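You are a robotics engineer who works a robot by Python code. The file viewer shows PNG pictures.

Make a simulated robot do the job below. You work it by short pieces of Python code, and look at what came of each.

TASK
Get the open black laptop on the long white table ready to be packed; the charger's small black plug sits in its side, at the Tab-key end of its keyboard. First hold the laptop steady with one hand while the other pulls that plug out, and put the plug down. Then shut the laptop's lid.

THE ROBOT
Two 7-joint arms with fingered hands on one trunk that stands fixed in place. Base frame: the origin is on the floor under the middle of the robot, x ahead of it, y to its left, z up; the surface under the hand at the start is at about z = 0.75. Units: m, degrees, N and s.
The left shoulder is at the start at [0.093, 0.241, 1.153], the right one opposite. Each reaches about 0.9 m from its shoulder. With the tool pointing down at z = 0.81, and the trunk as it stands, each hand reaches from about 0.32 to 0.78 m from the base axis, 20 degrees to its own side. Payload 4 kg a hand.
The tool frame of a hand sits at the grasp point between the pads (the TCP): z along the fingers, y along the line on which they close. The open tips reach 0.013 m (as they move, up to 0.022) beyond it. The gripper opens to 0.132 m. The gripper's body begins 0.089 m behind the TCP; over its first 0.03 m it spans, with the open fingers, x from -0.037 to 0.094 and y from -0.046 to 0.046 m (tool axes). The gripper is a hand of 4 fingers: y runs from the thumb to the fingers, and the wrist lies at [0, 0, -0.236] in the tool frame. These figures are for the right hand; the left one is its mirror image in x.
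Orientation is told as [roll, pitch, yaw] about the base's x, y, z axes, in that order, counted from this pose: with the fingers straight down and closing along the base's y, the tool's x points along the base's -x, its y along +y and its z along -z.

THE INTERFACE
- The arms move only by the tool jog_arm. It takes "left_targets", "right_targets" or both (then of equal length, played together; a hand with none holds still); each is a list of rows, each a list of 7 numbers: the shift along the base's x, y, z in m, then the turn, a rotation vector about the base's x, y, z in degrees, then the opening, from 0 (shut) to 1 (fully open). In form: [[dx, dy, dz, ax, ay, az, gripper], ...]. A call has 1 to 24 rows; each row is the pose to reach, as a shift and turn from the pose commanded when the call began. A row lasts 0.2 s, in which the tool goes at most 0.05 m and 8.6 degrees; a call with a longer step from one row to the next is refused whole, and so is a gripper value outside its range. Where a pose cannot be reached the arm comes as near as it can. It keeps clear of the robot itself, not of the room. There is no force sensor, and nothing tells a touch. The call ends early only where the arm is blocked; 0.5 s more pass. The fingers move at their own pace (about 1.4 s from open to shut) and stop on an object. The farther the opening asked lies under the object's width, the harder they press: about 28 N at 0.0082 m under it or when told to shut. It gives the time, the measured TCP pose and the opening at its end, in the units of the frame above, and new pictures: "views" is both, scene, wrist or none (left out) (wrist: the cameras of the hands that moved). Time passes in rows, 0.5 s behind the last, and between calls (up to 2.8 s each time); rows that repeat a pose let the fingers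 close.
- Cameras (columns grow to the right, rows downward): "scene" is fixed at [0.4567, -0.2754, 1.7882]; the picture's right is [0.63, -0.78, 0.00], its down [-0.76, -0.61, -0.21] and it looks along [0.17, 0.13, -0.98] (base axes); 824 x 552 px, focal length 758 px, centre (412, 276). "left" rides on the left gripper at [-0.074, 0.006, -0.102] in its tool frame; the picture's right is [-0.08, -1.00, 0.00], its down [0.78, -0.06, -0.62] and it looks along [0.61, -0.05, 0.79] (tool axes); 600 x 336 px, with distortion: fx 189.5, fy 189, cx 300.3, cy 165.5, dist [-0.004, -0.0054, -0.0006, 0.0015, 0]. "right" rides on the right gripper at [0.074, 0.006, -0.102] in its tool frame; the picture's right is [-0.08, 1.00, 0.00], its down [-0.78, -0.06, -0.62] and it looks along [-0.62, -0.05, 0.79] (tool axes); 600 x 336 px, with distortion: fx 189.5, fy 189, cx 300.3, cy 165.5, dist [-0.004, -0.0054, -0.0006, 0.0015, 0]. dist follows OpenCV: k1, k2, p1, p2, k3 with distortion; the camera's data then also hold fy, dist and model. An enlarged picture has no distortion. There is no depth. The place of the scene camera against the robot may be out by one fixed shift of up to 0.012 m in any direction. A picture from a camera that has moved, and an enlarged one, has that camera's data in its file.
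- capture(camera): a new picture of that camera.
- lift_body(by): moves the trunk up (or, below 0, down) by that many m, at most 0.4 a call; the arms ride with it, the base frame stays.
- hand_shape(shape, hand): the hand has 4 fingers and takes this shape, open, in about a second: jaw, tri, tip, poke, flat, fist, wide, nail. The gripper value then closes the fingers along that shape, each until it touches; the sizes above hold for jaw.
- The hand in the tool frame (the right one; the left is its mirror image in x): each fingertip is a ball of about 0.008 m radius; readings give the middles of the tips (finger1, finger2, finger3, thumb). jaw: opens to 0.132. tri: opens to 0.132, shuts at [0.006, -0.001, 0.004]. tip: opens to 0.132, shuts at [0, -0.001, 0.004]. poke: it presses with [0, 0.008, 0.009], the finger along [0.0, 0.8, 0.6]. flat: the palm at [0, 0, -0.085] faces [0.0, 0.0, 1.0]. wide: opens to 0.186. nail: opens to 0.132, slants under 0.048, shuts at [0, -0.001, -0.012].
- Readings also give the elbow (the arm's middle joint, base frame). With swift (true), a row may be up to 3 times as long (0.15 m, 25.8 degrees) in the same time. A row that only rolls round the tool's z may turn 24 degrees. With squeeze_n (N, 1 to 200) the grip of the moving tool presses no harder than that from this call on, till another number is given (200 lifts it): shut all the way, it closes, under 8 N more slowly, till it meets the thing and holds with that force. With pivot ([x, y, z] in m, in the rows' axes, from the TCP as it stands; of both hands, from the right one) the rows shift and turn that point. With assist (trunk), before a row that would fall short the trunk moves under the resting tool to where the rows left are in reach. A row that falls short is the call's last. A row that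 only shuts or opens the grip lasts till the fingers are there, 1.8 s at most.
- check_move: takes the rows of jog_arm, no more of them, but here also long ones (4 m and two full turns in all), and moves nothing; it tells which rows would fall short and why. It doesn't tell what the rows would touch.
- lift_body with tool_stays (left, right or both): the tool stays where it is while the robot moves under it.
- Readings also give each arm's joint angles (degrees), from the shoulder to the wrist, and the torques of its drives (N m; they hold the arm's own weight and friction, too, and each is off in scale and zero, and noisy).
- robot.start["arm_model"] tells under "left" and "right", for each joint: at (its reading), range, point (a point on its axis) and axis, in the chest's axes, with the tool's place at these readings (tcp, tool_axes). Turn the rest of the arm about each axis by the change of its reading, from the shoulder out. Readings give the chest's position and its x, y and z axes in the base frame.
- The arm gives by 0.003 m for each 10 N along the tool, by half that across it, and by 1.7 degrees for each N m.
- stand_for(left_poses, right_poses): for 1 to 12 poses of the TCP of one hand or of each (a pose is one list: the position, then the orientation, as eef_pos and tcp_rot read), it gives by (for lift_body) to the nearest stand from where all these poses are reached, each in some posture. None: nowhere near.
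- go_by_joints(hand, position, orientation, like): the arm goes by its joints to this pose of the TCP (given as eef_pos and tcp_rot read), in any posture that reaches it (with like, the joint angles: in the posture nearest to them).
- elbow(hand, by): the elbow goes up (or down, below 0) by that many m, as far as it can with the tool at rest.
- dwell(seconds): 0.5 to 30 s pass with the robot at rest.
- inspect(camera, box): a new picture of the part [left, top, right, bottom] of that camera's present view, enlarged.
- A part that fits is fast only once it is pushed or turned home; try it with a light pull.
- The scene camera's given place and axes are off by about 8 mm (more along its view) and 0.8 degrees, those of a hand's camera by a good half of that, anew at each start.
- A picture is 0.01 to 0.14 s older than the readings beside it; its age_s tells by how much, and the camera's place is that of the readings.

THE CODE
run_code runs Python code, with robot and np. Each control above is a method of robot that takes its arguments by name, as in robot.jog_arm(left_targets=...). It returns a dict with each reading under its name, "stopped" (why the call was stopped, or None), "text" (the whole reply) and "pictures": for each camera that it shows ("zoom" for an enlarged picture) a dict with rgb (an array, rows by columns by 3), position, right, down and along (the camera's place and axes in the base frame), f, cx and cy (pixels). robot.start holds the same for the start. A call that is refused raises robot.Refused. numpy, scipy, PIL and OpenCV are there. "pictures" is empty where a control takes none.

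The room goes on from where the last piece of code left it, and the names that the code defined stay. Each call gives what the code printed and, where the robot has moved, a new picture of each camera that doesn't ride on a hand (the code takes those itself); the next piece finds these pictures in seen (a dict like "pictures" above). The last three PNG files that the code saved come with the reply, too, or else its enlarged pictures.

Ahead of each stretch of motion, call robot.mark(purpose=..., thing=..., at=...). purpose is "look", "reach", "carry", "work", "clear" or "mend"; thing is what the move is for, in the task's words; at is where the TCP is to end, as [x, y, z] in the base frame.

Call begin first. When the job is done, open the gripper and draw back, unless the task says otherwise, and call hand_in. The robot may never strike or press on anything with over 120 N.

Request:
begin()

```text
The code runs in /workdir/runs/start0.
t: 0.0
left_eef_pos: [0.5574, 0.119, 1.177]
left_tcp_rot: [0.0, -0.1, 0.0]
left_gripper_width: 0.132
left_shape: jaw
left_fingertips: [[-0.0232, 0.0744, 0.005], [0.0004, 0.0744, 0.0051], [0.0227, 0.0737, 0.0049], [0.0004, -0.0768, 0.0038]]
left_joint angles: [167.1, -7.7, 11.2, 79.6, 2.8, -77.0, 102.7]
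left_joint torques: [13.69, 3.35, -0.14, -7.16, 0.05, 0.18, 0.09]
left_elbow: [0.2484, 0.1889, 1.4542]
right_eef_pos: [0.3796, -0.3715, 1.1872]
right_tcp_rot: [0.1, 0.0, 0.0]
right_gripper_width: 0.132
right_shape: jaw
right_fingertips: [[0.023, 0.0747, 0.005], [-0.0003, 0.0743, 0.0048], [-0.0232, 0.0739, 0.0046], [0.0008, -0.074, 0.0045]]
right_joint angles: [169.6, 69.2, 57.9, 113.0, -55.0, -112.8, -45.8]
right_joint torques: [7.04, -11.41, 3.92, -4.02, -0.04, 0.05, -0.08]
right_elbow: [0.1575, -0.5515, 1.2853]
trunk travel left (down, up): [-0.167, 0.184]
chest position: [0.0729, -0.0009, 1.1556]
chest axes: [[0.9863, 0.0002, -0.1648], [-0.0002, 1.0, 0.0], [0.1648, 0.0, 0.9863]]
at 0 s; pictures: scene
```

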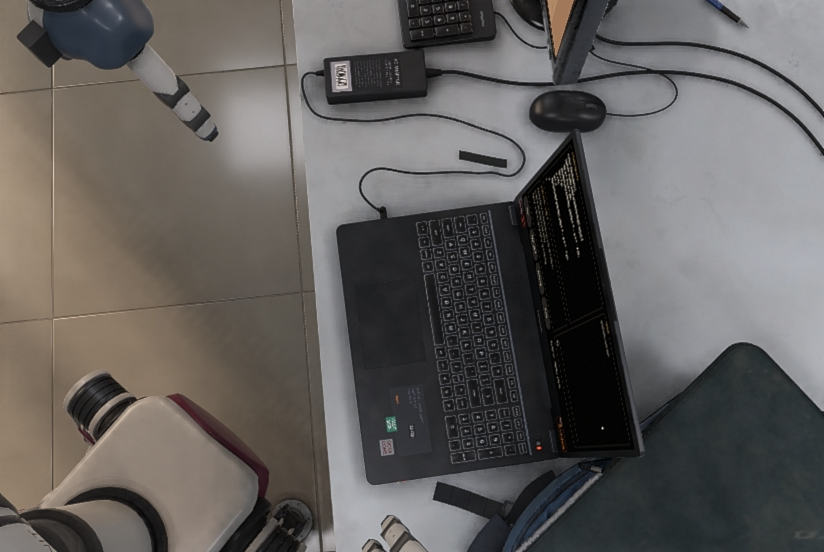

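```python
import json
from PIL import Image
print({k:(v if k not in('pictures','text') else None) for k,v in robot.start.items()})
sc=robot.start['pictures']['scene'] if 'scene' in robot.start.get('pictures',{}) else None
r=robot.capture(camera='scene'); sc=r['pictures']['scene']
print({k:v for k,v in sc.items() if k!='rgb'})
z=robot.inspect(camera='scene',box=[330,150,470,250])
Image.fromarray(z['pictures']['zoom']['rgb']).save('z1.png')
print({k:v for k,v in z['pictures']['zoom'].items() if k!='rgb'})
L0=robot.capture(camera='left')['pictures']['left']; R0=robot.capture(camera='right')['pictures']['right']
Image.fromarray(L0['rgb']).resize((1200,672)).save('l.png');Image.fromarray(R0['rgb']).resize((1200,672)).save('r.png')
print({k:v for k,v in L0.items() if k!='rgb'})
```

```text
{'stopped': None, 'text': None, 't': 0.0, 'left_eef_pos': [0.5574, 0.119, 1.177], 'left_tcp_rot': [0.0, -0.1, 0.0], 'left_gripper_width': 0.132, 'left_shape': 'jaw', 'left_fingertips': [[-0.0232, 0.0744, 0.005], [0.0004, 0.0744, 0.0051], [0.0227, 0.0737, 0.0049], [0.0004, -0.0768, 0.0038]], 'left_joint angles': [167.1, -7.7, 11.2, 79.6, 2.8, -77.0, 102.7], 'left_joint torques': [13.69, 3.35, -0.14, -7.16, 0.05, 0.18, 0.09], 'left_elbow': [0.2484, 0.1889, 1.4542], 'right_eef_pos': [0.3796, -0.3715, 1.1872], 'right_tcp_rot': [0.1, 0.0, 0.0], 'right_gripper_width': 0.132, 'right_shape': 'jaw', 'right_fingertips': [[0.023, 0.0747, 0.005], [-0.0003, 0.0743, 0.0048], [-0.0232, 0.0739, 0.0046], [0.0008, -0.074, 0.0045]], 'right_joint angles': [169.6, 69.2, 57.9, 113.0, -55.0, -112.8, -45.8], 'right_joint torques': [7.04, -11.41, 3.92, -4.02, -0.04, 0.05, -0.08], 'right_elbow': [0.1575, -0.5515, 1.2853], 'trunk travel left (down, up)': [-0.167, 0.184], 'chest position': [0.0729, -0.0009, 1.1556], 'chest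 axes': [[0.9863, 0.0002, -0.1648], [-0.0002, 1.0, 0.0], [0.1648, 0.0, 0.9863]], 'pictures': None, 'arm_model': {'left': {'at': [167.12, -7.73, 11.23, 79.59, 2.82, -76.97, 102.71], 'range': [[-66.0, 170.0], [-23.0, 147.0], [-147.0, 147.0], [2.0, 144.0], [-164.0, 164.0], [-115.0, 115.0], [-172.0, 172.0]], 'point': [[0.02, 0.1702, 0.0], [0.02, 0.2412, 0.0], [0.0427, 0.2273, 0.0995], [0.1247, 0.1891, 0.3241], [0.2249, 0.1645, 0.3477], [0.4349, 0.1183, 0.3335], [0.4439, 0.1183, 0.2793]], 'axis': [[0.0, -1.0, 0.0], [-0.9748, 0.0, 0.2229], [-0.2209, 0.1345, -0.966], [0.2193, 0.9719, 0.0852], [-0.9746, 0.2141, 0.0657], [-0.2167, -0.9756, -0.0362], [-0.1649, 0.0, 0.9863]], 'slides': [False, False, False, False, False, False, False], 'tcp': [0.4738, 0.1183, 0.1004], 'tool_axes': [[-0.9863, -0.0002, -0.1649], [-0.0002, 1.0, 0.0], [0.1649, 0.0, -0.9863]]}, 'right': {'at': [169.6, 69.16, 57.89, 112.99, -55.02, -112.77, -45.79], 'range': [[-66.0, 170.0], [-23.0, 147.0], [-147.0, 147.0], [2.0, 144.0], [-164.0, 164.0], [-115.0, 115.0], [-172.0, 172.0]], 'point': [[0.02, -0.1702, 0.0], [0.02, -0.2412, 0.0], [0.0266, -0.3374, 0.036], [0.0623, -0.5528, 0.1409], [0.1316, -0.5102, 0.2086], [0.2582, -0.3718, 0.3145], [0.2673, -0.3718, 0.2603]], 'axis': [[0.0, -1.0, 0.0], [0.9836, 0.0, -0.1806], [0.0643, -0.9346, 0.35], [-0.7434, 0.1891, 0.6416], [0.5878, 0.6425, 0.4917], [0.6877, -0.7169, 0.1146], [0.1654, 0.001, -0.9862]], 'slides': [False, False, False, False, False, False, False], 'tcp': [0.2973, -0.3716, 0.0814], 'tool_axes': [[-0.9862, 0.0002, -0.1654], [0.0, 1.0, 0.001], [0.1654, 0.001, -0.9862]]}}}
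{'position': array([ 0.4567, -0.2754,  1.7882]), 'right': array([ 0.6284, -0.7779,  0.    ]), 'down': array([-0.7598, -0.6137, -0.2146]), 'along': array([ 0.1669,  0.1348, -0.9767]), 'f': 758.3, 'cx': 412.0, 'cy': 276.0, 'age_s': 0.023}
{'position': array([ 0.4567, -0.2754,  1.7882]), 'right': array([ 0.6284, -0.7779,  0.    ]), 'down': array([-0.7598, -0.6137, -0.2146]), 'along': array([ 0.1669,  0.1348, -0.9767]), 'f': 4185.8, 'cx': 478.2, 'cy': 695.5, 'age_s': 0.023}
{'position': array([0.6304, 0.1246, 1.2777]), 'right': array([ 0.0787, -0.9969,  0.0013]), 'down': array([-0.7839, -0.0611,  0.6179]), 'along': array([-0.6158, -0.0497, -0.7863]), 'f': 189.5, 'cx': 300.3, 'cy': 165.5, 'fy': 189.0, 'dist': array([-0.004 , -0.0054, -0.0006,  0.0015,  0.    ]), 'model': 'radial', 'age_s': 0.047}
at 0 s; pictures: z1.png, l.png, r.png
```

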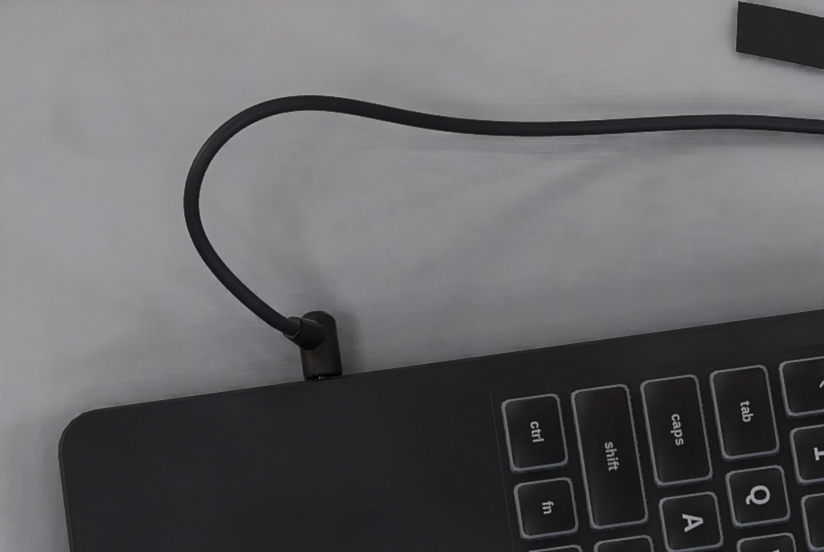

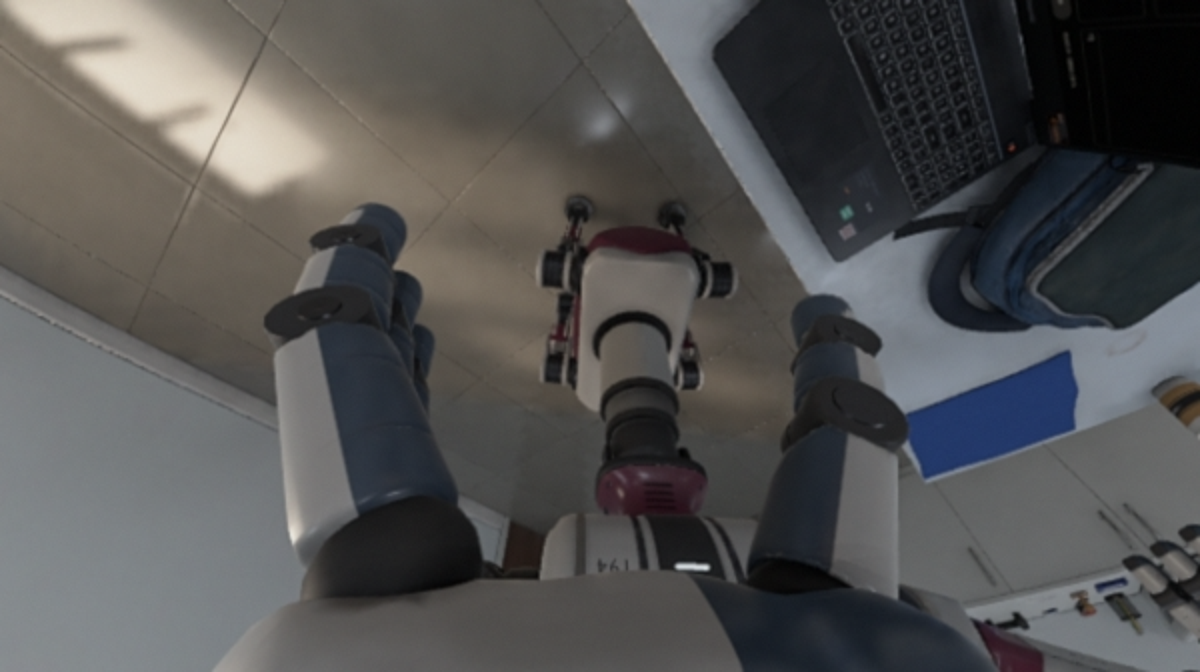

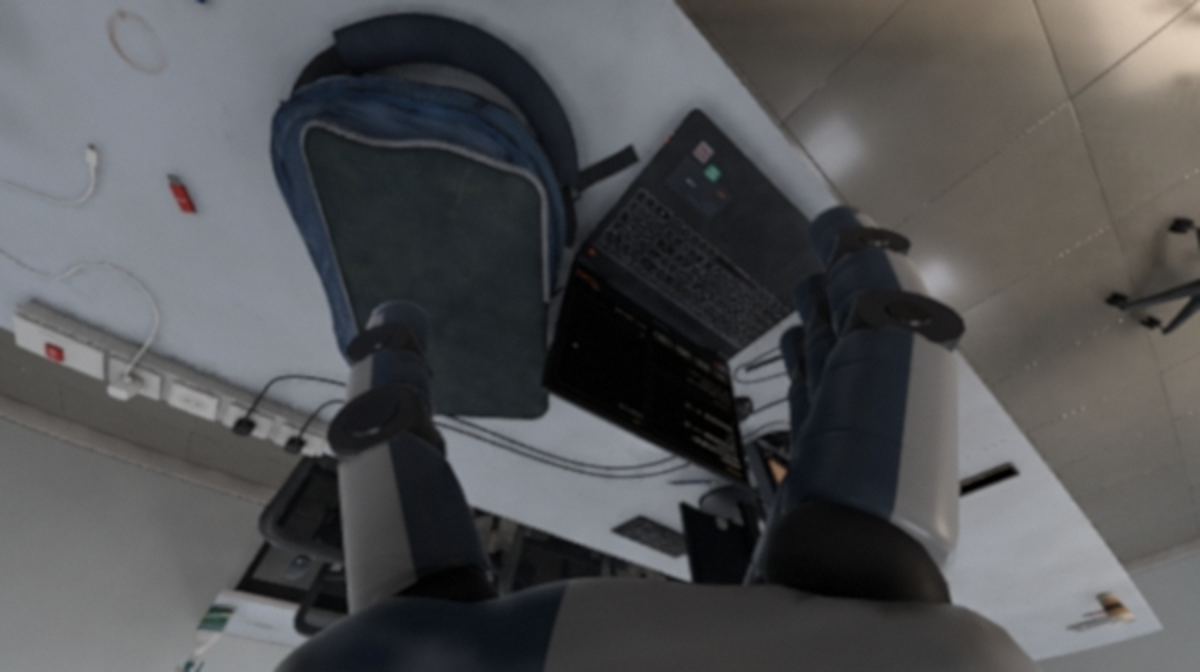

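```python
import cv2
def ray(c,u,v):
    if 'dist' in c and c.get('dist') is not None and np.any(c['dist']):
        K=np.array([[c['f'],0,c['cx']],[0,c.get('fy',c['f']),c['cy']],[0,0,1]])
        x,y=cv2.undistortPoints(np.array([[[u,v]]],float),K,np.array(c['dist'],float))[0,0]
    else:
        x=(u-c['cx'])/c['f'];y=(v-c['cy'])/c.get('fy',c['f'])
    d=np.array(c['along'])+x*np.array(c['right'])+y*np.array(c['down'])
    return np.array(c['position'],float),d/np.linalg.norm(d)
def onz(c,u,v,z):
    p,d=ray(c,u,v);return p+d*(z-p[2])/d[2]
def tri(*obs):
    A=np.zeros((3,3));b=np.zeros(3);rs=[]
    for c,u,v in obs:
        p,d=ray(c,u,v);M=np.eye(3)-np.outer(d,d);A+=M;b+=M@p;rs.append((p,M))
    X=np.linalg.solve(A,b);return X,[round(float(np.linalg.norm(M@(X-p))),4) for p,M in rs]
def proj(c,X):
    q=np.array(X)-c['position'];x=q@c['right']/(q@c['along']);y=q@c['down']/(q@c['along'])
    if 'dist' in c and c.get('dist') is not None:
        k1,k2,p1,p2,k3=c['dist'];r2=x*x+y*y;g=1+k1*r2+k2*r2*r2
        x,y=x*g+2*p1*x*y+p2*(r2+2*x*x),y*g+p1*(r2+2*y*y)+2*p2*x*y
    return np.array([c['cx']+c['f']*x,c['cy']+c.get('fy',c['f'])*y])
def zoom(cam,box,name,gam=1.0):
    z=robot.inspect(camera=cam,box=box)['pictures']['zoom']
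    im=(255*(z['rgb']/255.)**gam).astype(np.uint8)
    Image.fromarray(im).save(name);return z
np.set_printoptions(precision=4,suppress=True)
Z1=zoom('scene',[355,190,415,230],'a.png',0.6)
ZL=zoom('left',[330,0,570,140],'b.png',0.6)
ZR=zoom('right',[240,40,440,250],'c.png',0.6)
for z in (Z1,ZL,ZR): print(z['rgb'].shape,{k:v for k,v in z.items() if k!='rgb'})
```

```text
(552, 824, 3) {'position': array([ 0.4567, -0.2754,  1.7882]), 'right': array([ 0.6284, -0.7779,  0.    ]), 'down': array([-0.7598, -0.6137, -0.2146]), 'along': array([ 0.1669,  0.1348, -0.9767]), 'f': 10414.0, 'cx': 782.8, 'cy': 1182.4, 'age_s': 0.023}
(332, 600, 3) {'position': array([0.6304, 0.1246, 1.2777]), 'right': array([ 0.0787, -0.9969,  0.0013]), 'down': array([-0.7839, -0.0611,  0.6179]), 'along': array([-0.6158, -0.0497, -0.7863]), 'f': 417.4, 'cx': -47.7, 'cy': 388.0, 'age_s': 0.047}
(332, 600, 3) {'position': array([ 0.3058, -0.3657,  1.2901]), 'right': array([0.0766, 0.9971, 0.0005]), 'down': array([ 0.7848, -0.0606,  0.6167]), 'along': array([ 0.6149, -0.0469, -0.7872]), 'f': 297.1, 'cx': 237.5, 'cy': 198.3, 'age_s': 0.046}
at 0 s; pictures: a.png, b.png, c.png
```

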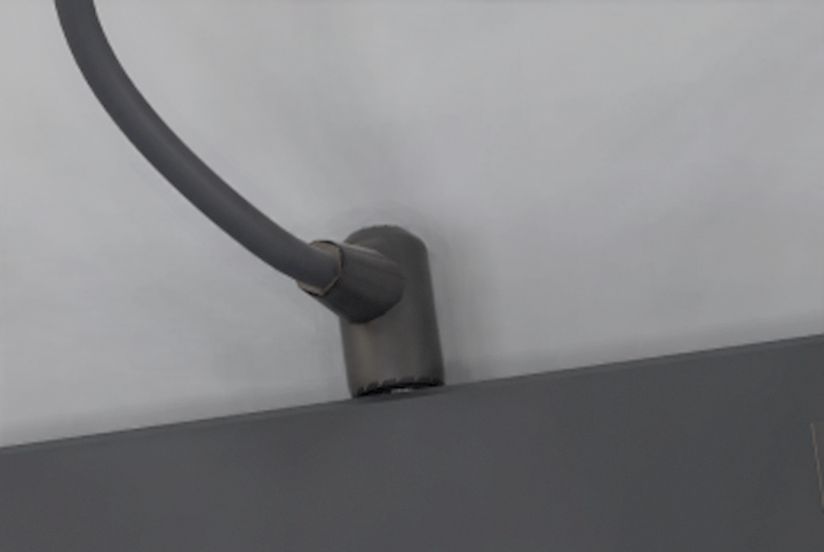

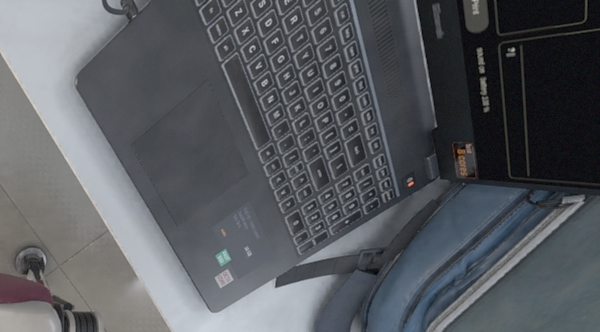

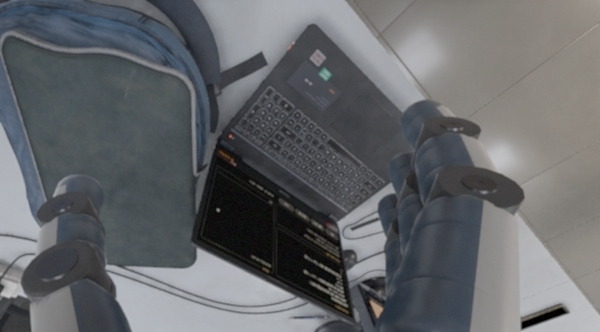

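```python
ZL2=zoom('left',[355,0,415,25],'a.png',0.6)
ZS2=zoom('scene',[320,380,480,500],'b.png',0.6)
ZL3=zoom('left',[390,70,480,135],'c.png',0.6)
for z in (ZL2,ZS2,ZL3): print(z['rgb'].shape,{k:v for k,v in z.items() if k in('f','cx','cy')})
print('green',tri((sc,391,424),(ZL,223,257),(ZR,325,74)))
print('pink',tri((sc,386,447),(ZL,224,278),(ZR,317,58)))
print('led',tri((sc,539,447),(ZL,411,183),(ZR,232,136)))
print('lid corner R',tri((sc,644,456),(ZR,192,240)))
print('lid corner L',tri((sc,577,130),(ZR,355,320)))
print('plug',tri((sc,383.5,213),(ZL,130,10)))
```

```text
(332, 600, 3) {'f': 1870.8, 'cx': -539.7, 'cy': 1689.0}
(552, 824, 3) {'f': 3488.2, 'cx': 467.2, 'cy': -478.4}
(332, 600, 3) {'f': 955.3, 'cx': -382.0, 'cy': 486.0}
green (array([ 0.4606, -0.2332,  0.7626]), [0.006, 0.0024, 0.0048])
pink (array([ 0.4337, -0.2479,  0.7623]), [0.0053, 0.0021, 0.0041])
led (array([ 0.5607, -0.4019,  0.7657]), [0.0078, 0.0022, 0.0064])
lid corner R (array([ 0.5923, -0.4565,  1.0098]), [0.0072, 0.0072])
lid corner L (array([ 0.8321, -0.198 ,  1.0013]), [0.0076, 0.0076])
plug (array([ 0.6811, -0.0414,  0.7447]), [0.0002, 0.0002])
at 0 s; pictures: a.png, b.png, c.png
```

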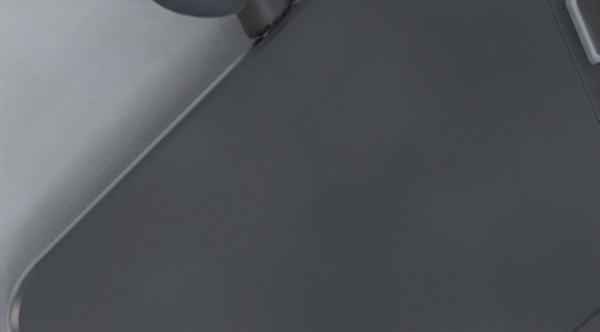

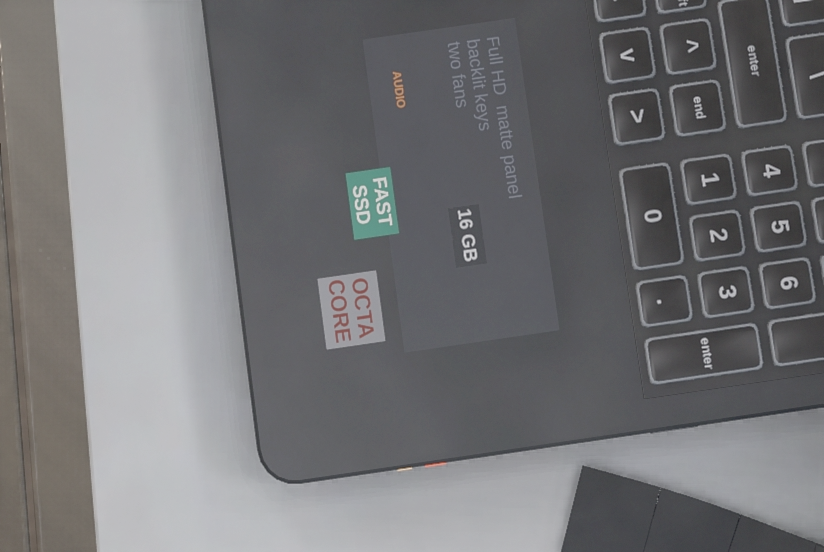

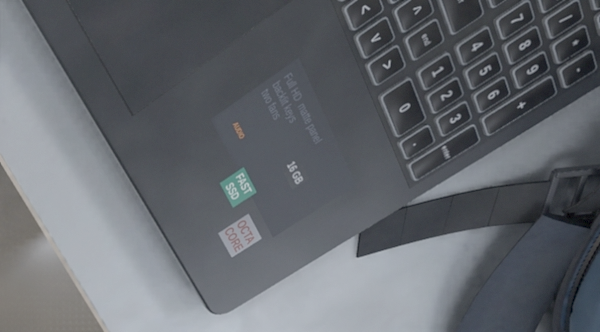

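```python
for n,(u,v) in dict(FL=(336,225),FR=(368,486),hingeL=(514,201),hingeR=(557,457),plug0=(384.3,218.5),plug1=(383,207),padc=(385,322),mouse=(567,110),brick=(375,77),brickR=(426,97),brickL=(327,103),velc=(483,159),loop=(361,187),tedge0=(291,0),tedge1=(334,550)).items():
    print(n,onz(sc,u,v,0.765))
print('L FL',onz(ZL,73,80,0.765),'FR',onz(ZL,212,314,0.765),'plug',onz(ZL2,275,25,0.76))
print('LR green',tri((ZL,223,257),(ZR,325,74)),'pink',tri((ZL,224,278),(ZR,317,58)),'led',tri((ZL,411,183),(ZR,232,136)))
print('thumb L proj',proj(sc,np.array([0.5574,0.119-0.0768,1.177-0.004])))
for i in(-1,0,1):print('fingers R proj',proj(sc,np.array([0.3796+0.023*i,-0.3715+0.0745,1.1872-0.005])))
a=zoom('scene',[170,90,250,160],'a.png');print(a['f'],a['cx'],a['cy'],proj(a,np.array([0.5574-0.0004,0.119-0.0768,1.177-0.004])))
a=zoom('scene',[340,490,440,552],'b.png');print([proj(a,np.array([0.3796+0.023*i,-0.3715+0.0745,1.1872-0.005])) for i in(-1,0,1)])
a=zoom('scene',[470,0,700,260],'c.png',0.6)
```

```text
FL [ 0.6215 -0.0053  0.765 ]
FR [ 0.3777 -0.2655  0.765 ]
hingeL [ 0.8064 -0.1781  0.765 ]
hingeR [ 0.5619 -0.4351  0.765 ]
plug0 [ 0.6714 -0.0519  0.765 ]
plug1 [ 0.6833 -0.0398  0.765 ]
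padc [ 0.5585 -0.1459  0.765 ]
mouse [ 0.9648 -0.1542  0.765 ]
brick [0.8298 0.0957 0.765 ]
brickR [0.8521 0.0177 0.765 ]
brickL [0.7543 0.1239 0.765 ]
velc [ 0.8286 -0.1055  0.765 ]
loop [0.6866 0.0033 0.765 ]
tedge0 [0.8475 0.2738 0.765 ]
tedge1 [ 0.2895 -0.2821  0.765 ]
L FL [0.6244 0.0037 0.765 ] FR [ 0.3853 -0.253   0.765 ] plug [ 0.6753 -0.0419  0.76  ]
LR green (array([ 0.4624, -0.2295,  0.7644]), [0.0012, 0.0012]) pink (array([ 0.4357, -0.2448,  0.7638]), [0.0008, 0.0008]) led (array([ 0.5622, -0.3962,  0.7686]), [0.001, 0.001])
thumb L proj [201.0017 115.9543]
fingers R proj [350.913  566.6717]
fingers R proj [370.3442 541.7326]
fingers R proj [389.5182 517.1237]
5979.8 2004.9 1466.7 [338.5659 207.2362]
[array([ 89.9421, 672.9377]), array([250.0559, 467.4397]), array([408.05  , 264.6622])]
at 0 s; pictures: a.png, b.png, c.png
```

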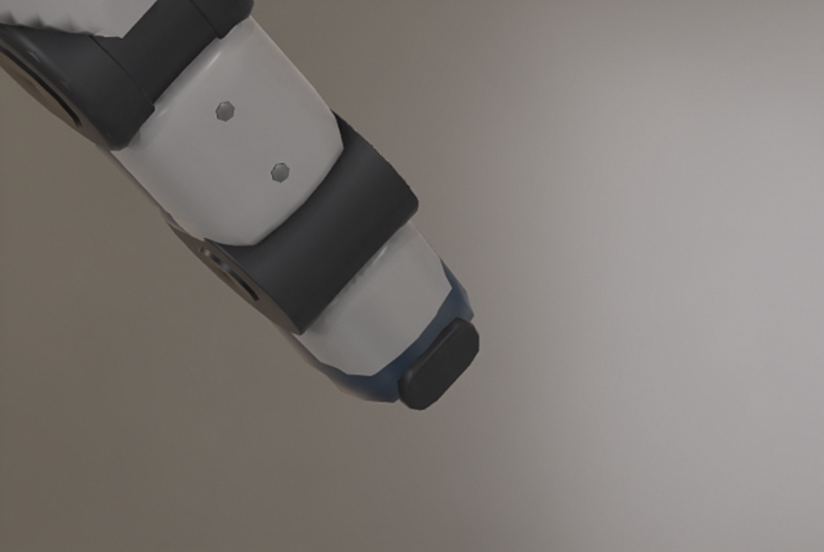

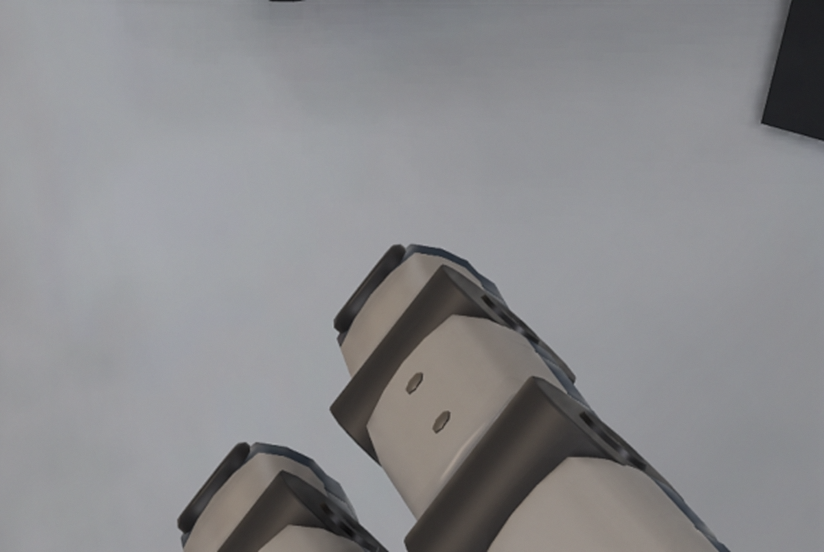

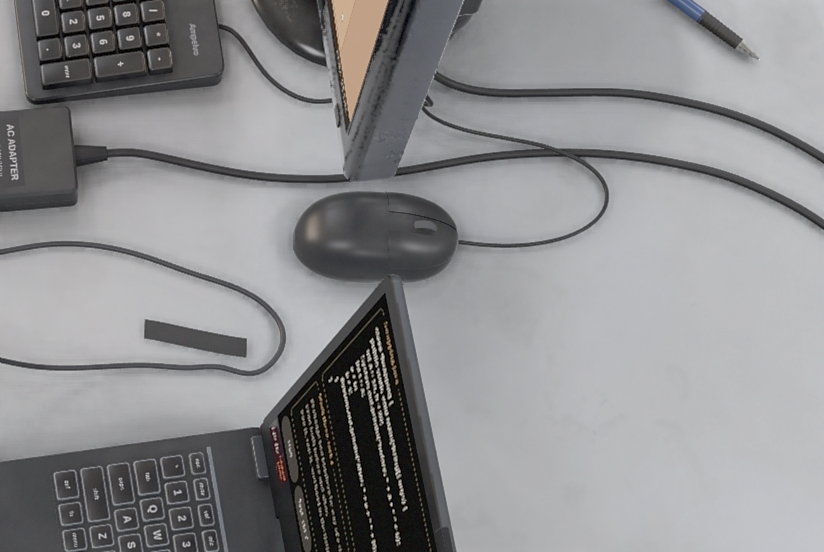

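```python
from scipy.spatial.transform import Rotation as Rot
U=np.array([0.684,0.7296,0]);V=np.array([0.7296,-0.684,0]);Zv=np.array([0,0,1.])
FL=np.array([0.6244,0.0020,0.765])
print(robot.stand_for(left_poses=[[0.683,-0.038,0.762,0,0,47],[0.72,0.0,0.77,0,0,47]],right_poses=[[0.48,-0.24,0.775,0,0,0],[0.72,-0.35,0.99,0,0,0]])['text'])
cur=np.array(robot.start['left_eef_pos'])
rows=[list(np.array(p)-cur)+[0,0,47,0.3] for p in ([0.683,-0.038,0.86],[0.683,-0.038,0.762],[0.715,-0.005,0.762])]
print(robot.check_move(left_targets=rows)['text'])
cur=np.array(robot.start['right_eef_pos'])
for yaw in (0,47,-43):
    rows=[list(np.array(p)-cur)+[0,0,yaw,0.0] for p in ([0.48,-0.24,0.85],[0.48,-0.24,0.775],[0.55,-0.27,1.05],[0.72,-0.35,1.05],[0.72,-0.35,0.98],[0.6,-0.25,0.95],[0.53,-0.17,0.79])]
    print(yaw,robot.check_move(right_targets=rows)['text'])
```

```text
by: -0.1
left hand would fall short: row 1, 2, 3 (row 1: the arm would meet the robot's body; short by 0.01 m and 1.0 degrees; the last pose is in reach with the trunk moved by -0.1 m; with assist the robot looks for a place from which the rows are in reach)
left fingertips at the last pose, as now bent (base frame): [[0.676, 0.062, 0.757], [0.66, 0.045, 0.757], [0.645, 0.028, 0.757], [0.77, -0.057, 0.758]]
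0 every row is in reach
right fingertips at the last pose, as now bent (base frame): [[0.507, -0.096, 0.785], [0.53, -0.096, 0.785], [0.553, -0.096, 0.785], [0.53, -0.245, 0.786]]
47 every row is in reach
right fingertips at the last pose, as now bent (base frame): [[0.46, -0.136, 0.785], [0.476, -0.12, 0.785], [0.492, -0.103, 0.785], [0.585, -0.221, 0.786]]
-43 every row is in reach
right fingertips at the last pose, as now bent (base frame): [[0.564, -0.1, 0.785], [0.58, -0.116, 0.785], [0.597, -0.132, 0.785], [0.479, -0.225, 0.786]]
at 0 s; pictures: scene
```

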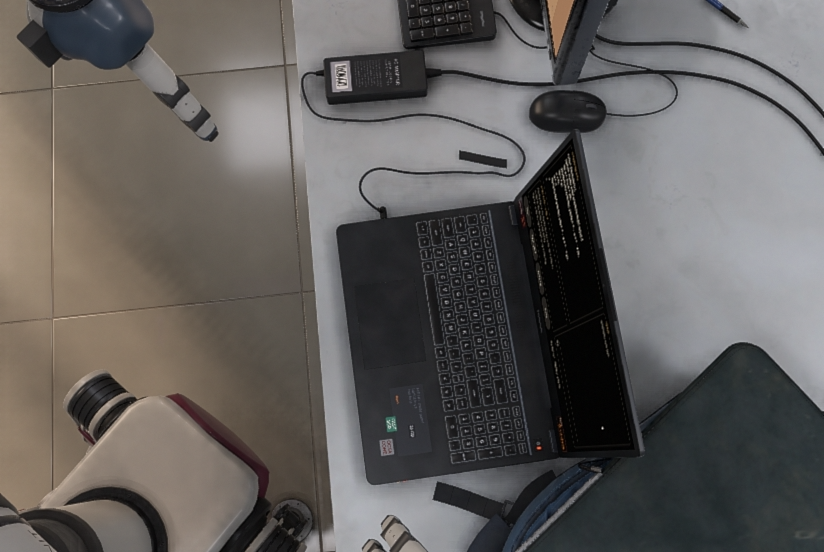

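```python
def show(r):
    for k in('t','stopped','left_eef_pos','left_tcp_rot','left_gripper_width','left_fingertips','left_joint angles','left_joint torques','left_elbow','right_eef_pos','right_tcp_rot','right_gripper_width','right_fingertips','right_joint angles','right_joint torques','right_elbow','chest position'):
        if k in r: print(k,r[k])
robot.mark(purpose='reach',thing="charger's plug",at=[0.683,-0.038,0.762])
r=robot.lift_body(by=-0.11);print(r['text'])
r=robot.hand_shape(shape='tip',hand='left');show(r)
cur=np.array(r['left_eef_pos'])
rows=[list(np.array(p)-cur)+[0,0,47,0.3] for p in ([0.683,-0.038,0.86],[0.683,-0.038,0.762],[0.715,-0.005,0.762])]
print(robot.check_move(left_targets=rows)['text'])
```

```text
t: 1.9
left_eef_pos: [0.5557, 0.1193, 1.0676]
left_tcp_rot: [-0.1, -0.3, 0.1]
left_gripper_width: 0.1321
left_shape: jaw
left_fingertips: [[-0.0232, 0.0744, 0.005], [0.0004, 0.0744, 0.0051], [0.0227, 0.0737, 0.0049], [0.0004, -0.0768, 0.0038]]
left_joint angles: [170.3, 28.6, 67.7, 96.9, -46.2, -91.4, 149.9]
left_joint torques: [13.78, -2.01, 5.42, -5.24, 0.11, 0.13, 0.03]
left_elbow: [0.3777, 0.3803, 1.2769]
right_eef_pos: [0.4475, -0.3697, 0.99]
right_tcp_rot: [0.2, 16.6, 0.1]
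right_gripper_width: 0.132
right_shape: jaw
right_fingertips: [[0.023, 0.0747, 0.005], [-0.0003, 0.0743, 0.0048], [-0.0232, 0.0739, 0.0046], [0.0008, -0.074, 0.0045]]
right_joint angles: [170.3, 70.9, 62.1, 114.5, -54.4, -114.8, -43.7]
right_joint torques: [8.46, -10.03, 4.49, -3.41, 0.08, -0.09, -0.14]
right_elbow: [0.2689, -0.5564, 1.1337]
trunk travel left (down, up): [-0.057, 0.294]
chest position: [0.1544, 0.0002, 1.0449]
chest axes: [[0.8768, 0.0, -0.4808], [-0.0001, 1.0, -0.0001], [0.4808, 0.0001, 0.8768]]
the right hand was carried 0.067 m aside
t 2.8
stopped None
left_eef_pos [0.5568, 0.1183, 1.0663]
left_tcp_rot [0.0, -0.2, 0.1]
left_gripper_width 0.1321
left_fingertips [[-0.0226, 0.1011, -0.0107], [0.0004, 0.0744, 0.0051], [0.0233, 0.1016, -0.011], [0.0004, -0.0768, 0.0038]]
left_joint angles [170.4, 28.5, 67.7, 96.8, -46.0, -91.5, 149.8]
left_joint torques [13.41, -1.9, 4.95, -4.76, 0.06, 0.0, 0.09]
left_elbow [0.3793, 0.3818, 1.2727]
right_eef_pos [0.4467, -0.3716, 0.9905]
right_tcp_rot [0.1, 16.7, 0.1]
right_gripper_width 0.132
right_fingertips [[0.023, 0.0747, 0.005], [-0.0003, 0.0743, 0.0048], [-0.0232, 0.0739, 0.0046], [0.0008, -0.074, 0.0045]]
right_joint angles [170.4, 70.9, 62.2, 114.5, -54.4, -114.9, -43.7]
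right_joint torques [8.8, -9.49, 4.55, -3.24, 0.16, -0.18, -0.09]
right_elbow [0.269, -0.5566, 1.1342]
chest position [0.1557, 0.0003, 1.0437]
left hand would fall short: row 1, 2 (row 1: the arm would meet the robot's body; short by 0.007 m and 1.0 degrees; another posture of the arm reaches the last pose; with assist the robot looks for a place from which the rows are in reach)
left fingertips at the last pose, as now bent (base frame): [[0.657, 0.081, 0.774], [0.661, 0.046, 0.758], [0.625, 0.047, 0.774], [0.771, -0.057, 0.759]]
at 3 s; pictures: scene
```

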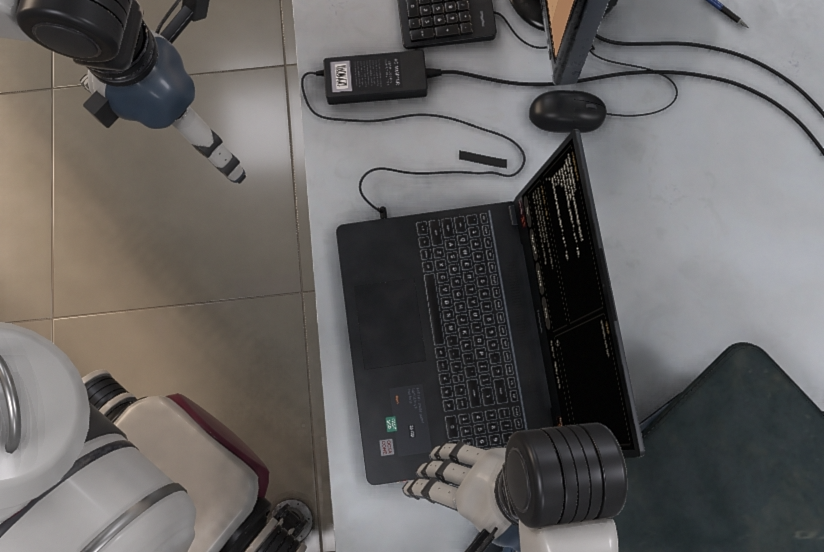

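```python
state=r
def Rm(rpy): return Rot.from_euler('xyz',rpy,degrees=True)
def path(p0,R0,g0,wps,step=0.04,astep=7.5,nmin=1):
    """wps: list of (pos, rpy or Rot, grip[, n]) -> rows relative to p0,R0"""
    rows=[];p=np.array(p0,float);R=R0;g=g0
    for w in wps:
        q=np.array(w[0],float);Rq=w[1] if isinstance(w[1],Rot) else Rm(w[1]);gq=w[2]
        dv=(Rq*R.inv()).as_rotvec()
        n=w[3] if len(w)>3 else max(nmin,int(np.ceil(np.linalg.norm(q-p)/step)),int(np.ceil(np.degrees(np.linalg.norm(dv))/astep)))
        for i in range(1,n+1):
            s=i/n;Ri=Rot.from_rotvec(dv*s)*R
            rows.append([float(x) for x in list(p+(q-p)*s-p0)+list((Ri*R0.inv()).as_rotvec(degrees=True))+[g+(gq-g)*s]])
        p,R,g=q,Rq,gq
    return rows
pL=np.array(state['left_eef_pos']);RL=Rm(state['left_tcp_rot'])
for yaw in (47,40,30,-133):
    rows=path(pL,RL,1,[([0.683,-0.038,0.86],[0,0,yaw],0.3),([0.683,-0.038,0.762],[0,0,yaw],0.3),([0.715,-0.005,0.762],[0,0,yaw],0.3)],astep=10)
    print(yaw,len(rows),robot.check_move(left_targets=rows)['text'])
print(robot.stand_for(left_poses=[[0.683,-0.038,0.85,0,0,47],[0.683,-0.038,0.762,0,0,47],[0.72,0.0,0.77,0,0,47]])['text'])
```

```text
47 13 left hand would fall short: row 8, 9, 10, 11, 12 (row 8: the arm would meet the robot's body; short by 0.008 m and 1.0 degrees; another posture of the arm reaches the last pose; with assist the robot looks for a place from which the rows are in reach)
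left fingertips at the last pose, as now bent (base frame): [[0.657, 0.081, 0.774], [0.661, 0.046, 0.758], [0.626, 0.047, 0.774], [0.77, -0.057, 0.759]]
40 13 every row is in reach
left fingertips at the last pose, as now bent (base frame): [[0.668, 0.087, 0.774], [0.667, 0.052, 0.758], [0.633, 0.058, 0.774], [0.764, -0.063, 0.759]]
30 13 every row is in reach
left fingertips at the last pose, as now bent (base frame): [[0.685, 0.094, 0.774], [0.678, 0.059, 0.758], [0.645, 0.071, 0.774], [0.753, -0.071, 0.759]]
-133 19 every row is in reach
left fingertips at the last pose, as now bent (base frame): [[0.773, -0.091, 0.774], [0.769, -0.055, 0.758], [0.804, -0.057, 0.774], [0.659, 0.047, 0.759]]
by: 0.0
at 3 s; pictures: scene
```

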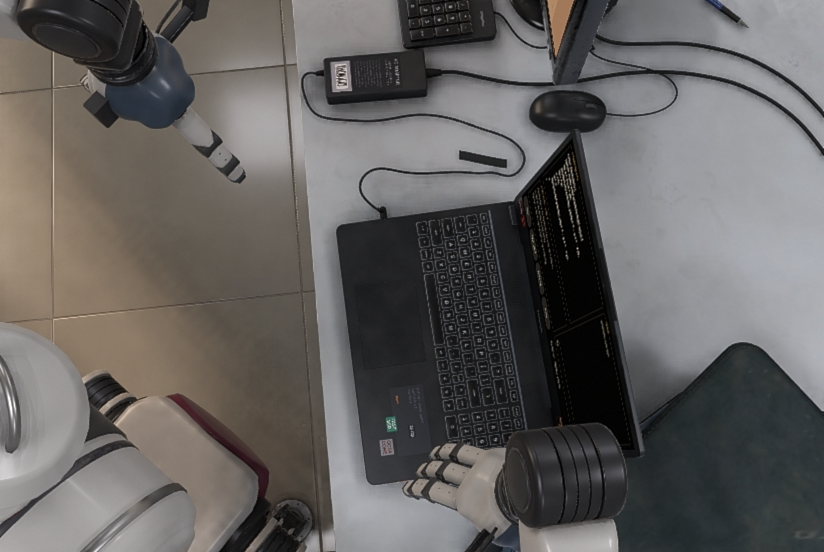

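```python
from scipy.optimize import least_squares
AM=robot.start['arm_model']
R0T=np.array([[-1,0,0],[0,1,0],[0,0,-1.]])
def fk(side,q,st):
    m=AM[side];T=np.eye(4);pts=[]
    for i in range(7):
        a=np.array(m['axis'][i]);a/=np.linalg.norm(a);p=np.array(m['point'][i])
        pts.append(T[:3,:3]@p+T[:3,3])
        R=Rot.from_rotvec(a*np.radians(q[i]-m['at'][i])).as_matrix()
        Ti=np.eye(4);Ti[:3,:3]=R;Ti[:3,3]=p-R@p;T=T@Ti
    C=np.array(st['chest axes']).T;c=np.array(st['chest position'])
    return c+C@(T[:3,:3]@np.array(m['tcp'])+T[:3,3]),C@T[:3,:3]@np.array(m['tool_axes']).T,[c+C@p for p in pts]
p,R,pts=fk('left',state['left_joint angles'],state);print(p,R,pts[3])
def iks(side,pos,rpy,st,n=40):
    Rt=Rm(rpy).as_matrix()@R0T;rg=np.array(AM[side]['range']);out=[];rs=np.random.RandomState(0)
    def f(q):
        p,R,_=fk(side,q,st);return np.r_[(p-pos)*100,Rot.from_matrix(R@Rt.T).as_rotvec()*20]
    for i in range(n):
        s=least_squares(f,rs.uniform(rg[:,0],rg[:,1]),bounds=(rg[:,0],rg[:,1]),max_nfev=60)
        if s.cost<1e-3: out.append((s.x.round(0),fk(side,s.x,st)[2][3].round(3)))
    return sorted(out,key=lambda o:o[0][6])
for yaw in (47,40):
    print(yaw)
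    for o in iks('left',np.array([0.683,-0.038,0.762]),[0,0,yaw],state,30):print(o)
```

```text
[0.5568 0.1183 1.0671] [[-1.     -0.0001  0.0031]
 [-0.0001  1.      0.0003]
 [-0.0031  0.0003 -1.    ]] [0.3782 0.3805 1.2737]
47
(array([ 136.,   -3.,   54.,   68.,  -57.,  -65., -165.]), array([0.504, 0.197, 1.118]))
(array([ 131.,   -0.,   63.,   68.,  -68.,  -71., -162.]), array([0.512, 0.214, 1.092]))
(array([148., -18.,  25.,  68., 163.,  52.,  -5.]), array([0.466, 0.121, 1.169]))
(array([149., -19.,  25.,  68., 164.,  52.,  -5.]), array([0.466, 0.12 , 1.17 ]))
(array([143., -10.,  39.,  68., 142.,  57.,   6.]), array([0.488, 0.162, 1.151]))
(array([ 90.,  -6., 133.,  68.,  41., 114.,   8.]), array([0.48 , 0.182, 0.889]))
(array([132.,  -0.,  62.,  68., 114.,  70.,  18.]), array([0.511, 0.212, 1.095]))
(array([127.,   1.,  69.,  68., 106.,  75.,  19.]), array([0.515, 0.221, 1.075]))
(array([128.,   1.,  68.,  68., 107.,  74.,  19.]), array([0.514, 0.22 , 1.078]))
(array([128.,   1.,  68.,  68., 107.,  74.,  19.]), array([0.514, 0.22 , 1.077]))
(array([124.,   2.,  75.,  68., 101.,  78.,  20.]), array([0.517, 0.227, 1.058]))
(array([125.,   2.,  73.,  68., 103.,  77.,  20.]), array([0.516, 0.225, 1.064]))
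(array([116.,   4.,  88.,  68.,  88.,  87.,  21.]), array([0.517, 0.233, 1.016]))
(array([150., -21.,  20.,  68.,  -9., -52., 171.]), array([0.459, 0.107, 1.172]))
(array([150., -21.,  20.,  68.,  -9., -52., 171.]), array([0.459, 0.107, 1.172]))
40
(array([ 134.,   -2.,   57.,   68.,  -61.,  -67., -171.]), array([0.508, 0.204, 1.108]))
(array([147., -16.,  29.,  68., 157.,  53.,  -8.]), array([0.473, 0.134, 1.165]))
(array([144., -11.,  38.,  68., 144.,  57.,  -1.]), array([0.486, 0.159, 1.152]))
(array([ 90.,  -7., 134.,  68.,  40., 115.,   1.]), array([0.479, 0.18 , 0.887]))
(array([139.,  -6.,  48.,  68., 130.,  62.,   5.]), array([0.499, 0.185, 1.132]))
(array([138.,  -5.,  49.,  68., 129.,  62.,   6.]), array([0.5  , 0.187, 1.129]))
(array([138.,  -5.,  50.,  68., 127.,  63.,   6.]), array([0.501, 0.19 , 1.126]))
(array([130.,   0.,  65.,  68., 111.,  72.,  11.]), array([0.513, 0.216, 1.088]))
(array([108.,   3., 101.,  68.,  77.,  95.,  13.]), array([0.513, 0.23 , 0.977]))
(array([124.,   2.,  74.,  68., 101.,  78.,  13.]), array([0.517, 0.227, 1.059]))
(array([127.,   1.,  69.,  68., 106.,  75.,  13.]), array([0.515, 0.222, 1.074]))
(array([121.,   3.,  80.,  68.,  96.,  82.,  14.]), array([0.518, 0.231, 1.042]))
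(array([119.,   3.,  83.,  68.,  93.,  83.,  14.]), array([0.518, 0.232, 1.033]))
(array([122.,   3.,  79.,  68.,  97.,  81.,  14.]), array([0.517, 0.23 , 1.046]))
(array([147., -16.,  29.,  68., -23., -53., 172.]), array([0.473, 0.133, 1.165]))
at 3 s; pictures: none, as the robot has not moved
```

```python
def lean(yaw,t,s=0): # t>0: wrist leans to +U ; s>0: wrist leans to -V (front)
    return Rot.from_rotvec(U*np.radians(s)*SG)*Rot.from_rotvec(-V*np.radians(t))*Rm([0,0,yaw])
SG=-1
print((lean(47,10,0).as_matrix()@R0T)[:,2]@np.c_[U,V],(lean(47,0,10).as_matrix()@R0T)[:,2]@np.c_[U,V])
for yaw,t,s in ((47,10,0),(47,15,0),(44,10,0),(43,0,0),(47,0,10),(47,10,8)):
    R=lean(yaw,t,s)
    rows=path(pL,RL,1,[([0.683,-0.038,0.85],R,0.3),([0.680,-0.041,0.755],R,0.3),([0.715,-0.005,0.755],R,0.3)])
    print(yaw,t,s,len(rows),robot.check_move(left_targets=rows)['text'].split('\n')[0])
pR=np.array(state['right_eef_pos']);RR=Rm(state['right_tcp_rot'])
for yaw in (47,25,0):
    rows=path(pR,RR,1,[([0.47,-0.252,0.83],[0,0,yaw],0),([0.47,-0.252,0.77],[0,0,yaw],0)])
    print(yaw,len(rows),robot.check_move(right_targets=rows)['text'].split('\n')[0])
```

```text
[-0.1737 -0.    ] [-0.      0.1737]
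47 10 0 13 every row is in reach
47 15 0 13 every row is in reach
44 10 0 13 every row is in reach
43 0 0 13 left hand would fall short: row 10, 11 (row 10: the arm would meet the robot's body; short by 0.031 m and 0.0 degrees; another posture of the arm reaches the last pose; with assist the robot looks for a place from which the rows are in reach)
47 0 10 13 left hand would fall short: row 10, 11 (row 10: the arm would meet the robot's body; short by 0.011 m and 0.0 degrees; another posture of the arm reaches the last pose; with assist the robot looks for a place from which the rows are in reach)
47 10 8 13 every row is in reach
47 9 every row is in reach
25 8 every row is in reach
0 8 every row is in reach
at 3 s; pictures: scene
```

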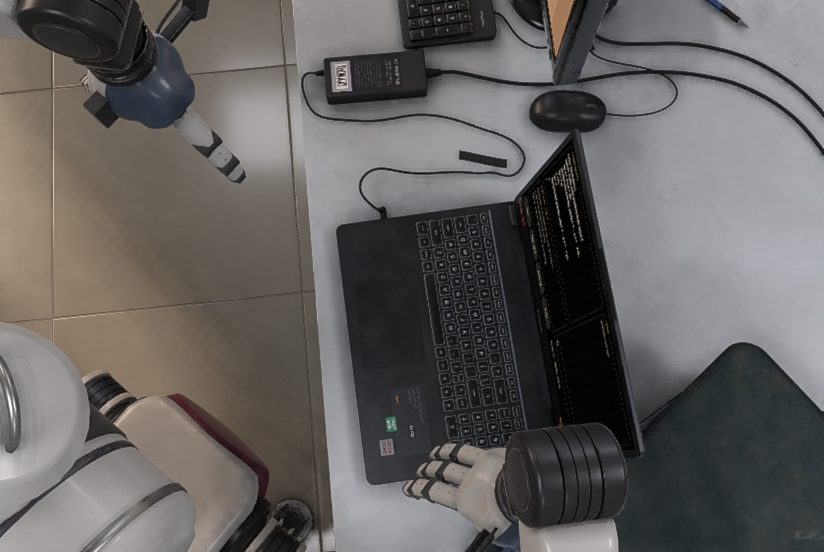

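```python
RLg=lean(47,12,0)
tL=np.array([0.681,-0.040,0.825])+0.014*U
tR=np.array([0.470,-0.252,0.81])
rowsL=path(pL,RL,1,[(tL,RLg,0.35,9)])
rowsR=path(pR,RR,1,[(tR,[0,0,47],0,9)])
print(robot.check_move(left_targets=rowsL,right_targets=rowsR)['text'])
robot.mark(purpose='reach',thing="laptop's palm rest (right hand) and charger's plug (left hand)",at=list(tR))
r=robot.jog_arm(left_targets=rowsL,right_targets=rowsR,views='wrist');show(r);state=r
cL=(tL,RLg,0.35);cR=(tR,Rm([0,0,47]),0)
L1=r['pictures']['left'];R1=r['pictures']['right']
Image.fromarray(L1['rgb']).resize((1200,672)).save('l.png');Image.fromarray(R1['rgb']).resize((1200,672)).save('r.png')
uv=proj(L1,[0.678,-0.043,0.758]);print(uv)
Z4=zoom('left',[int(uv[0]-60),int(uv[1]-34),int(uv[0]+60),int(uv[1]+34)],'a.png',0.6)
```

```text
every row is in reach
left fingertips at the last pose, as now bent (base frame): [[0.634, 0.057, 0.832], [0.636, 0.02, 0.821], [0.603, 0.025, 0.841], [0.745, -0.082, 0.822]]
right fingertips at the last pose, as now bent (base frame): [[0.401, -0.218, 0.804], [0.416, -0.201, 0.804], [0.432, -0.185, 0.804], [0.525, -0.303, 0.805]]
t 5.3
stopped None
left_eef_pos [0.6904, -0.0298, 0.8255]
left_tcp_rot [-0.1, 12.3, 46.9]
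left_gripper_width 0.0417
left_fingertips [[-0.023, 0.102, -0.011], [0.001, 0.0247, 0.0046], [0.0229, 0.1003, -0.0084], [-0.0002, -0.0314, 0.0023]]
left_joint angles [144.1, -5.4, 39.8, 60.1, -23.2, -66.9, 172.4]
left_joint torques [20.85, 2.1, 3.19, -5.23, 0.38, 0.05, -0.01]
left_elbow [0.4861, 0.1884, 1.164]
right_eef_pos [0.4711, -0.2525, 0.8065]
right_tcp_rot [0.2, 0.1, 47.1]
right_gripper_width 0.0183
right_fingertips [[0.0233, 0.0098, 0.0049], [0.0001, 0.0094, 0.005], [-0.0228, 0.0097, 0.005], [-0.0006, -0.0272, 0.0042]]
right_joint angles [142.3, 63.6, 64.7, 136.8, -85.2, -80.0, -66.8]
right_joint torques [10.87, -3.38, 4.7, -1.08, 0.01, -0.06, -0.07]
right_elbow [0.3402, -0.5358, 1.0954]
chest position [0.1537, 0.0002, 1.0469]
[299.0958 119.4291]
at 6 s; pictures: scene, l.png, r.png, a.png
```

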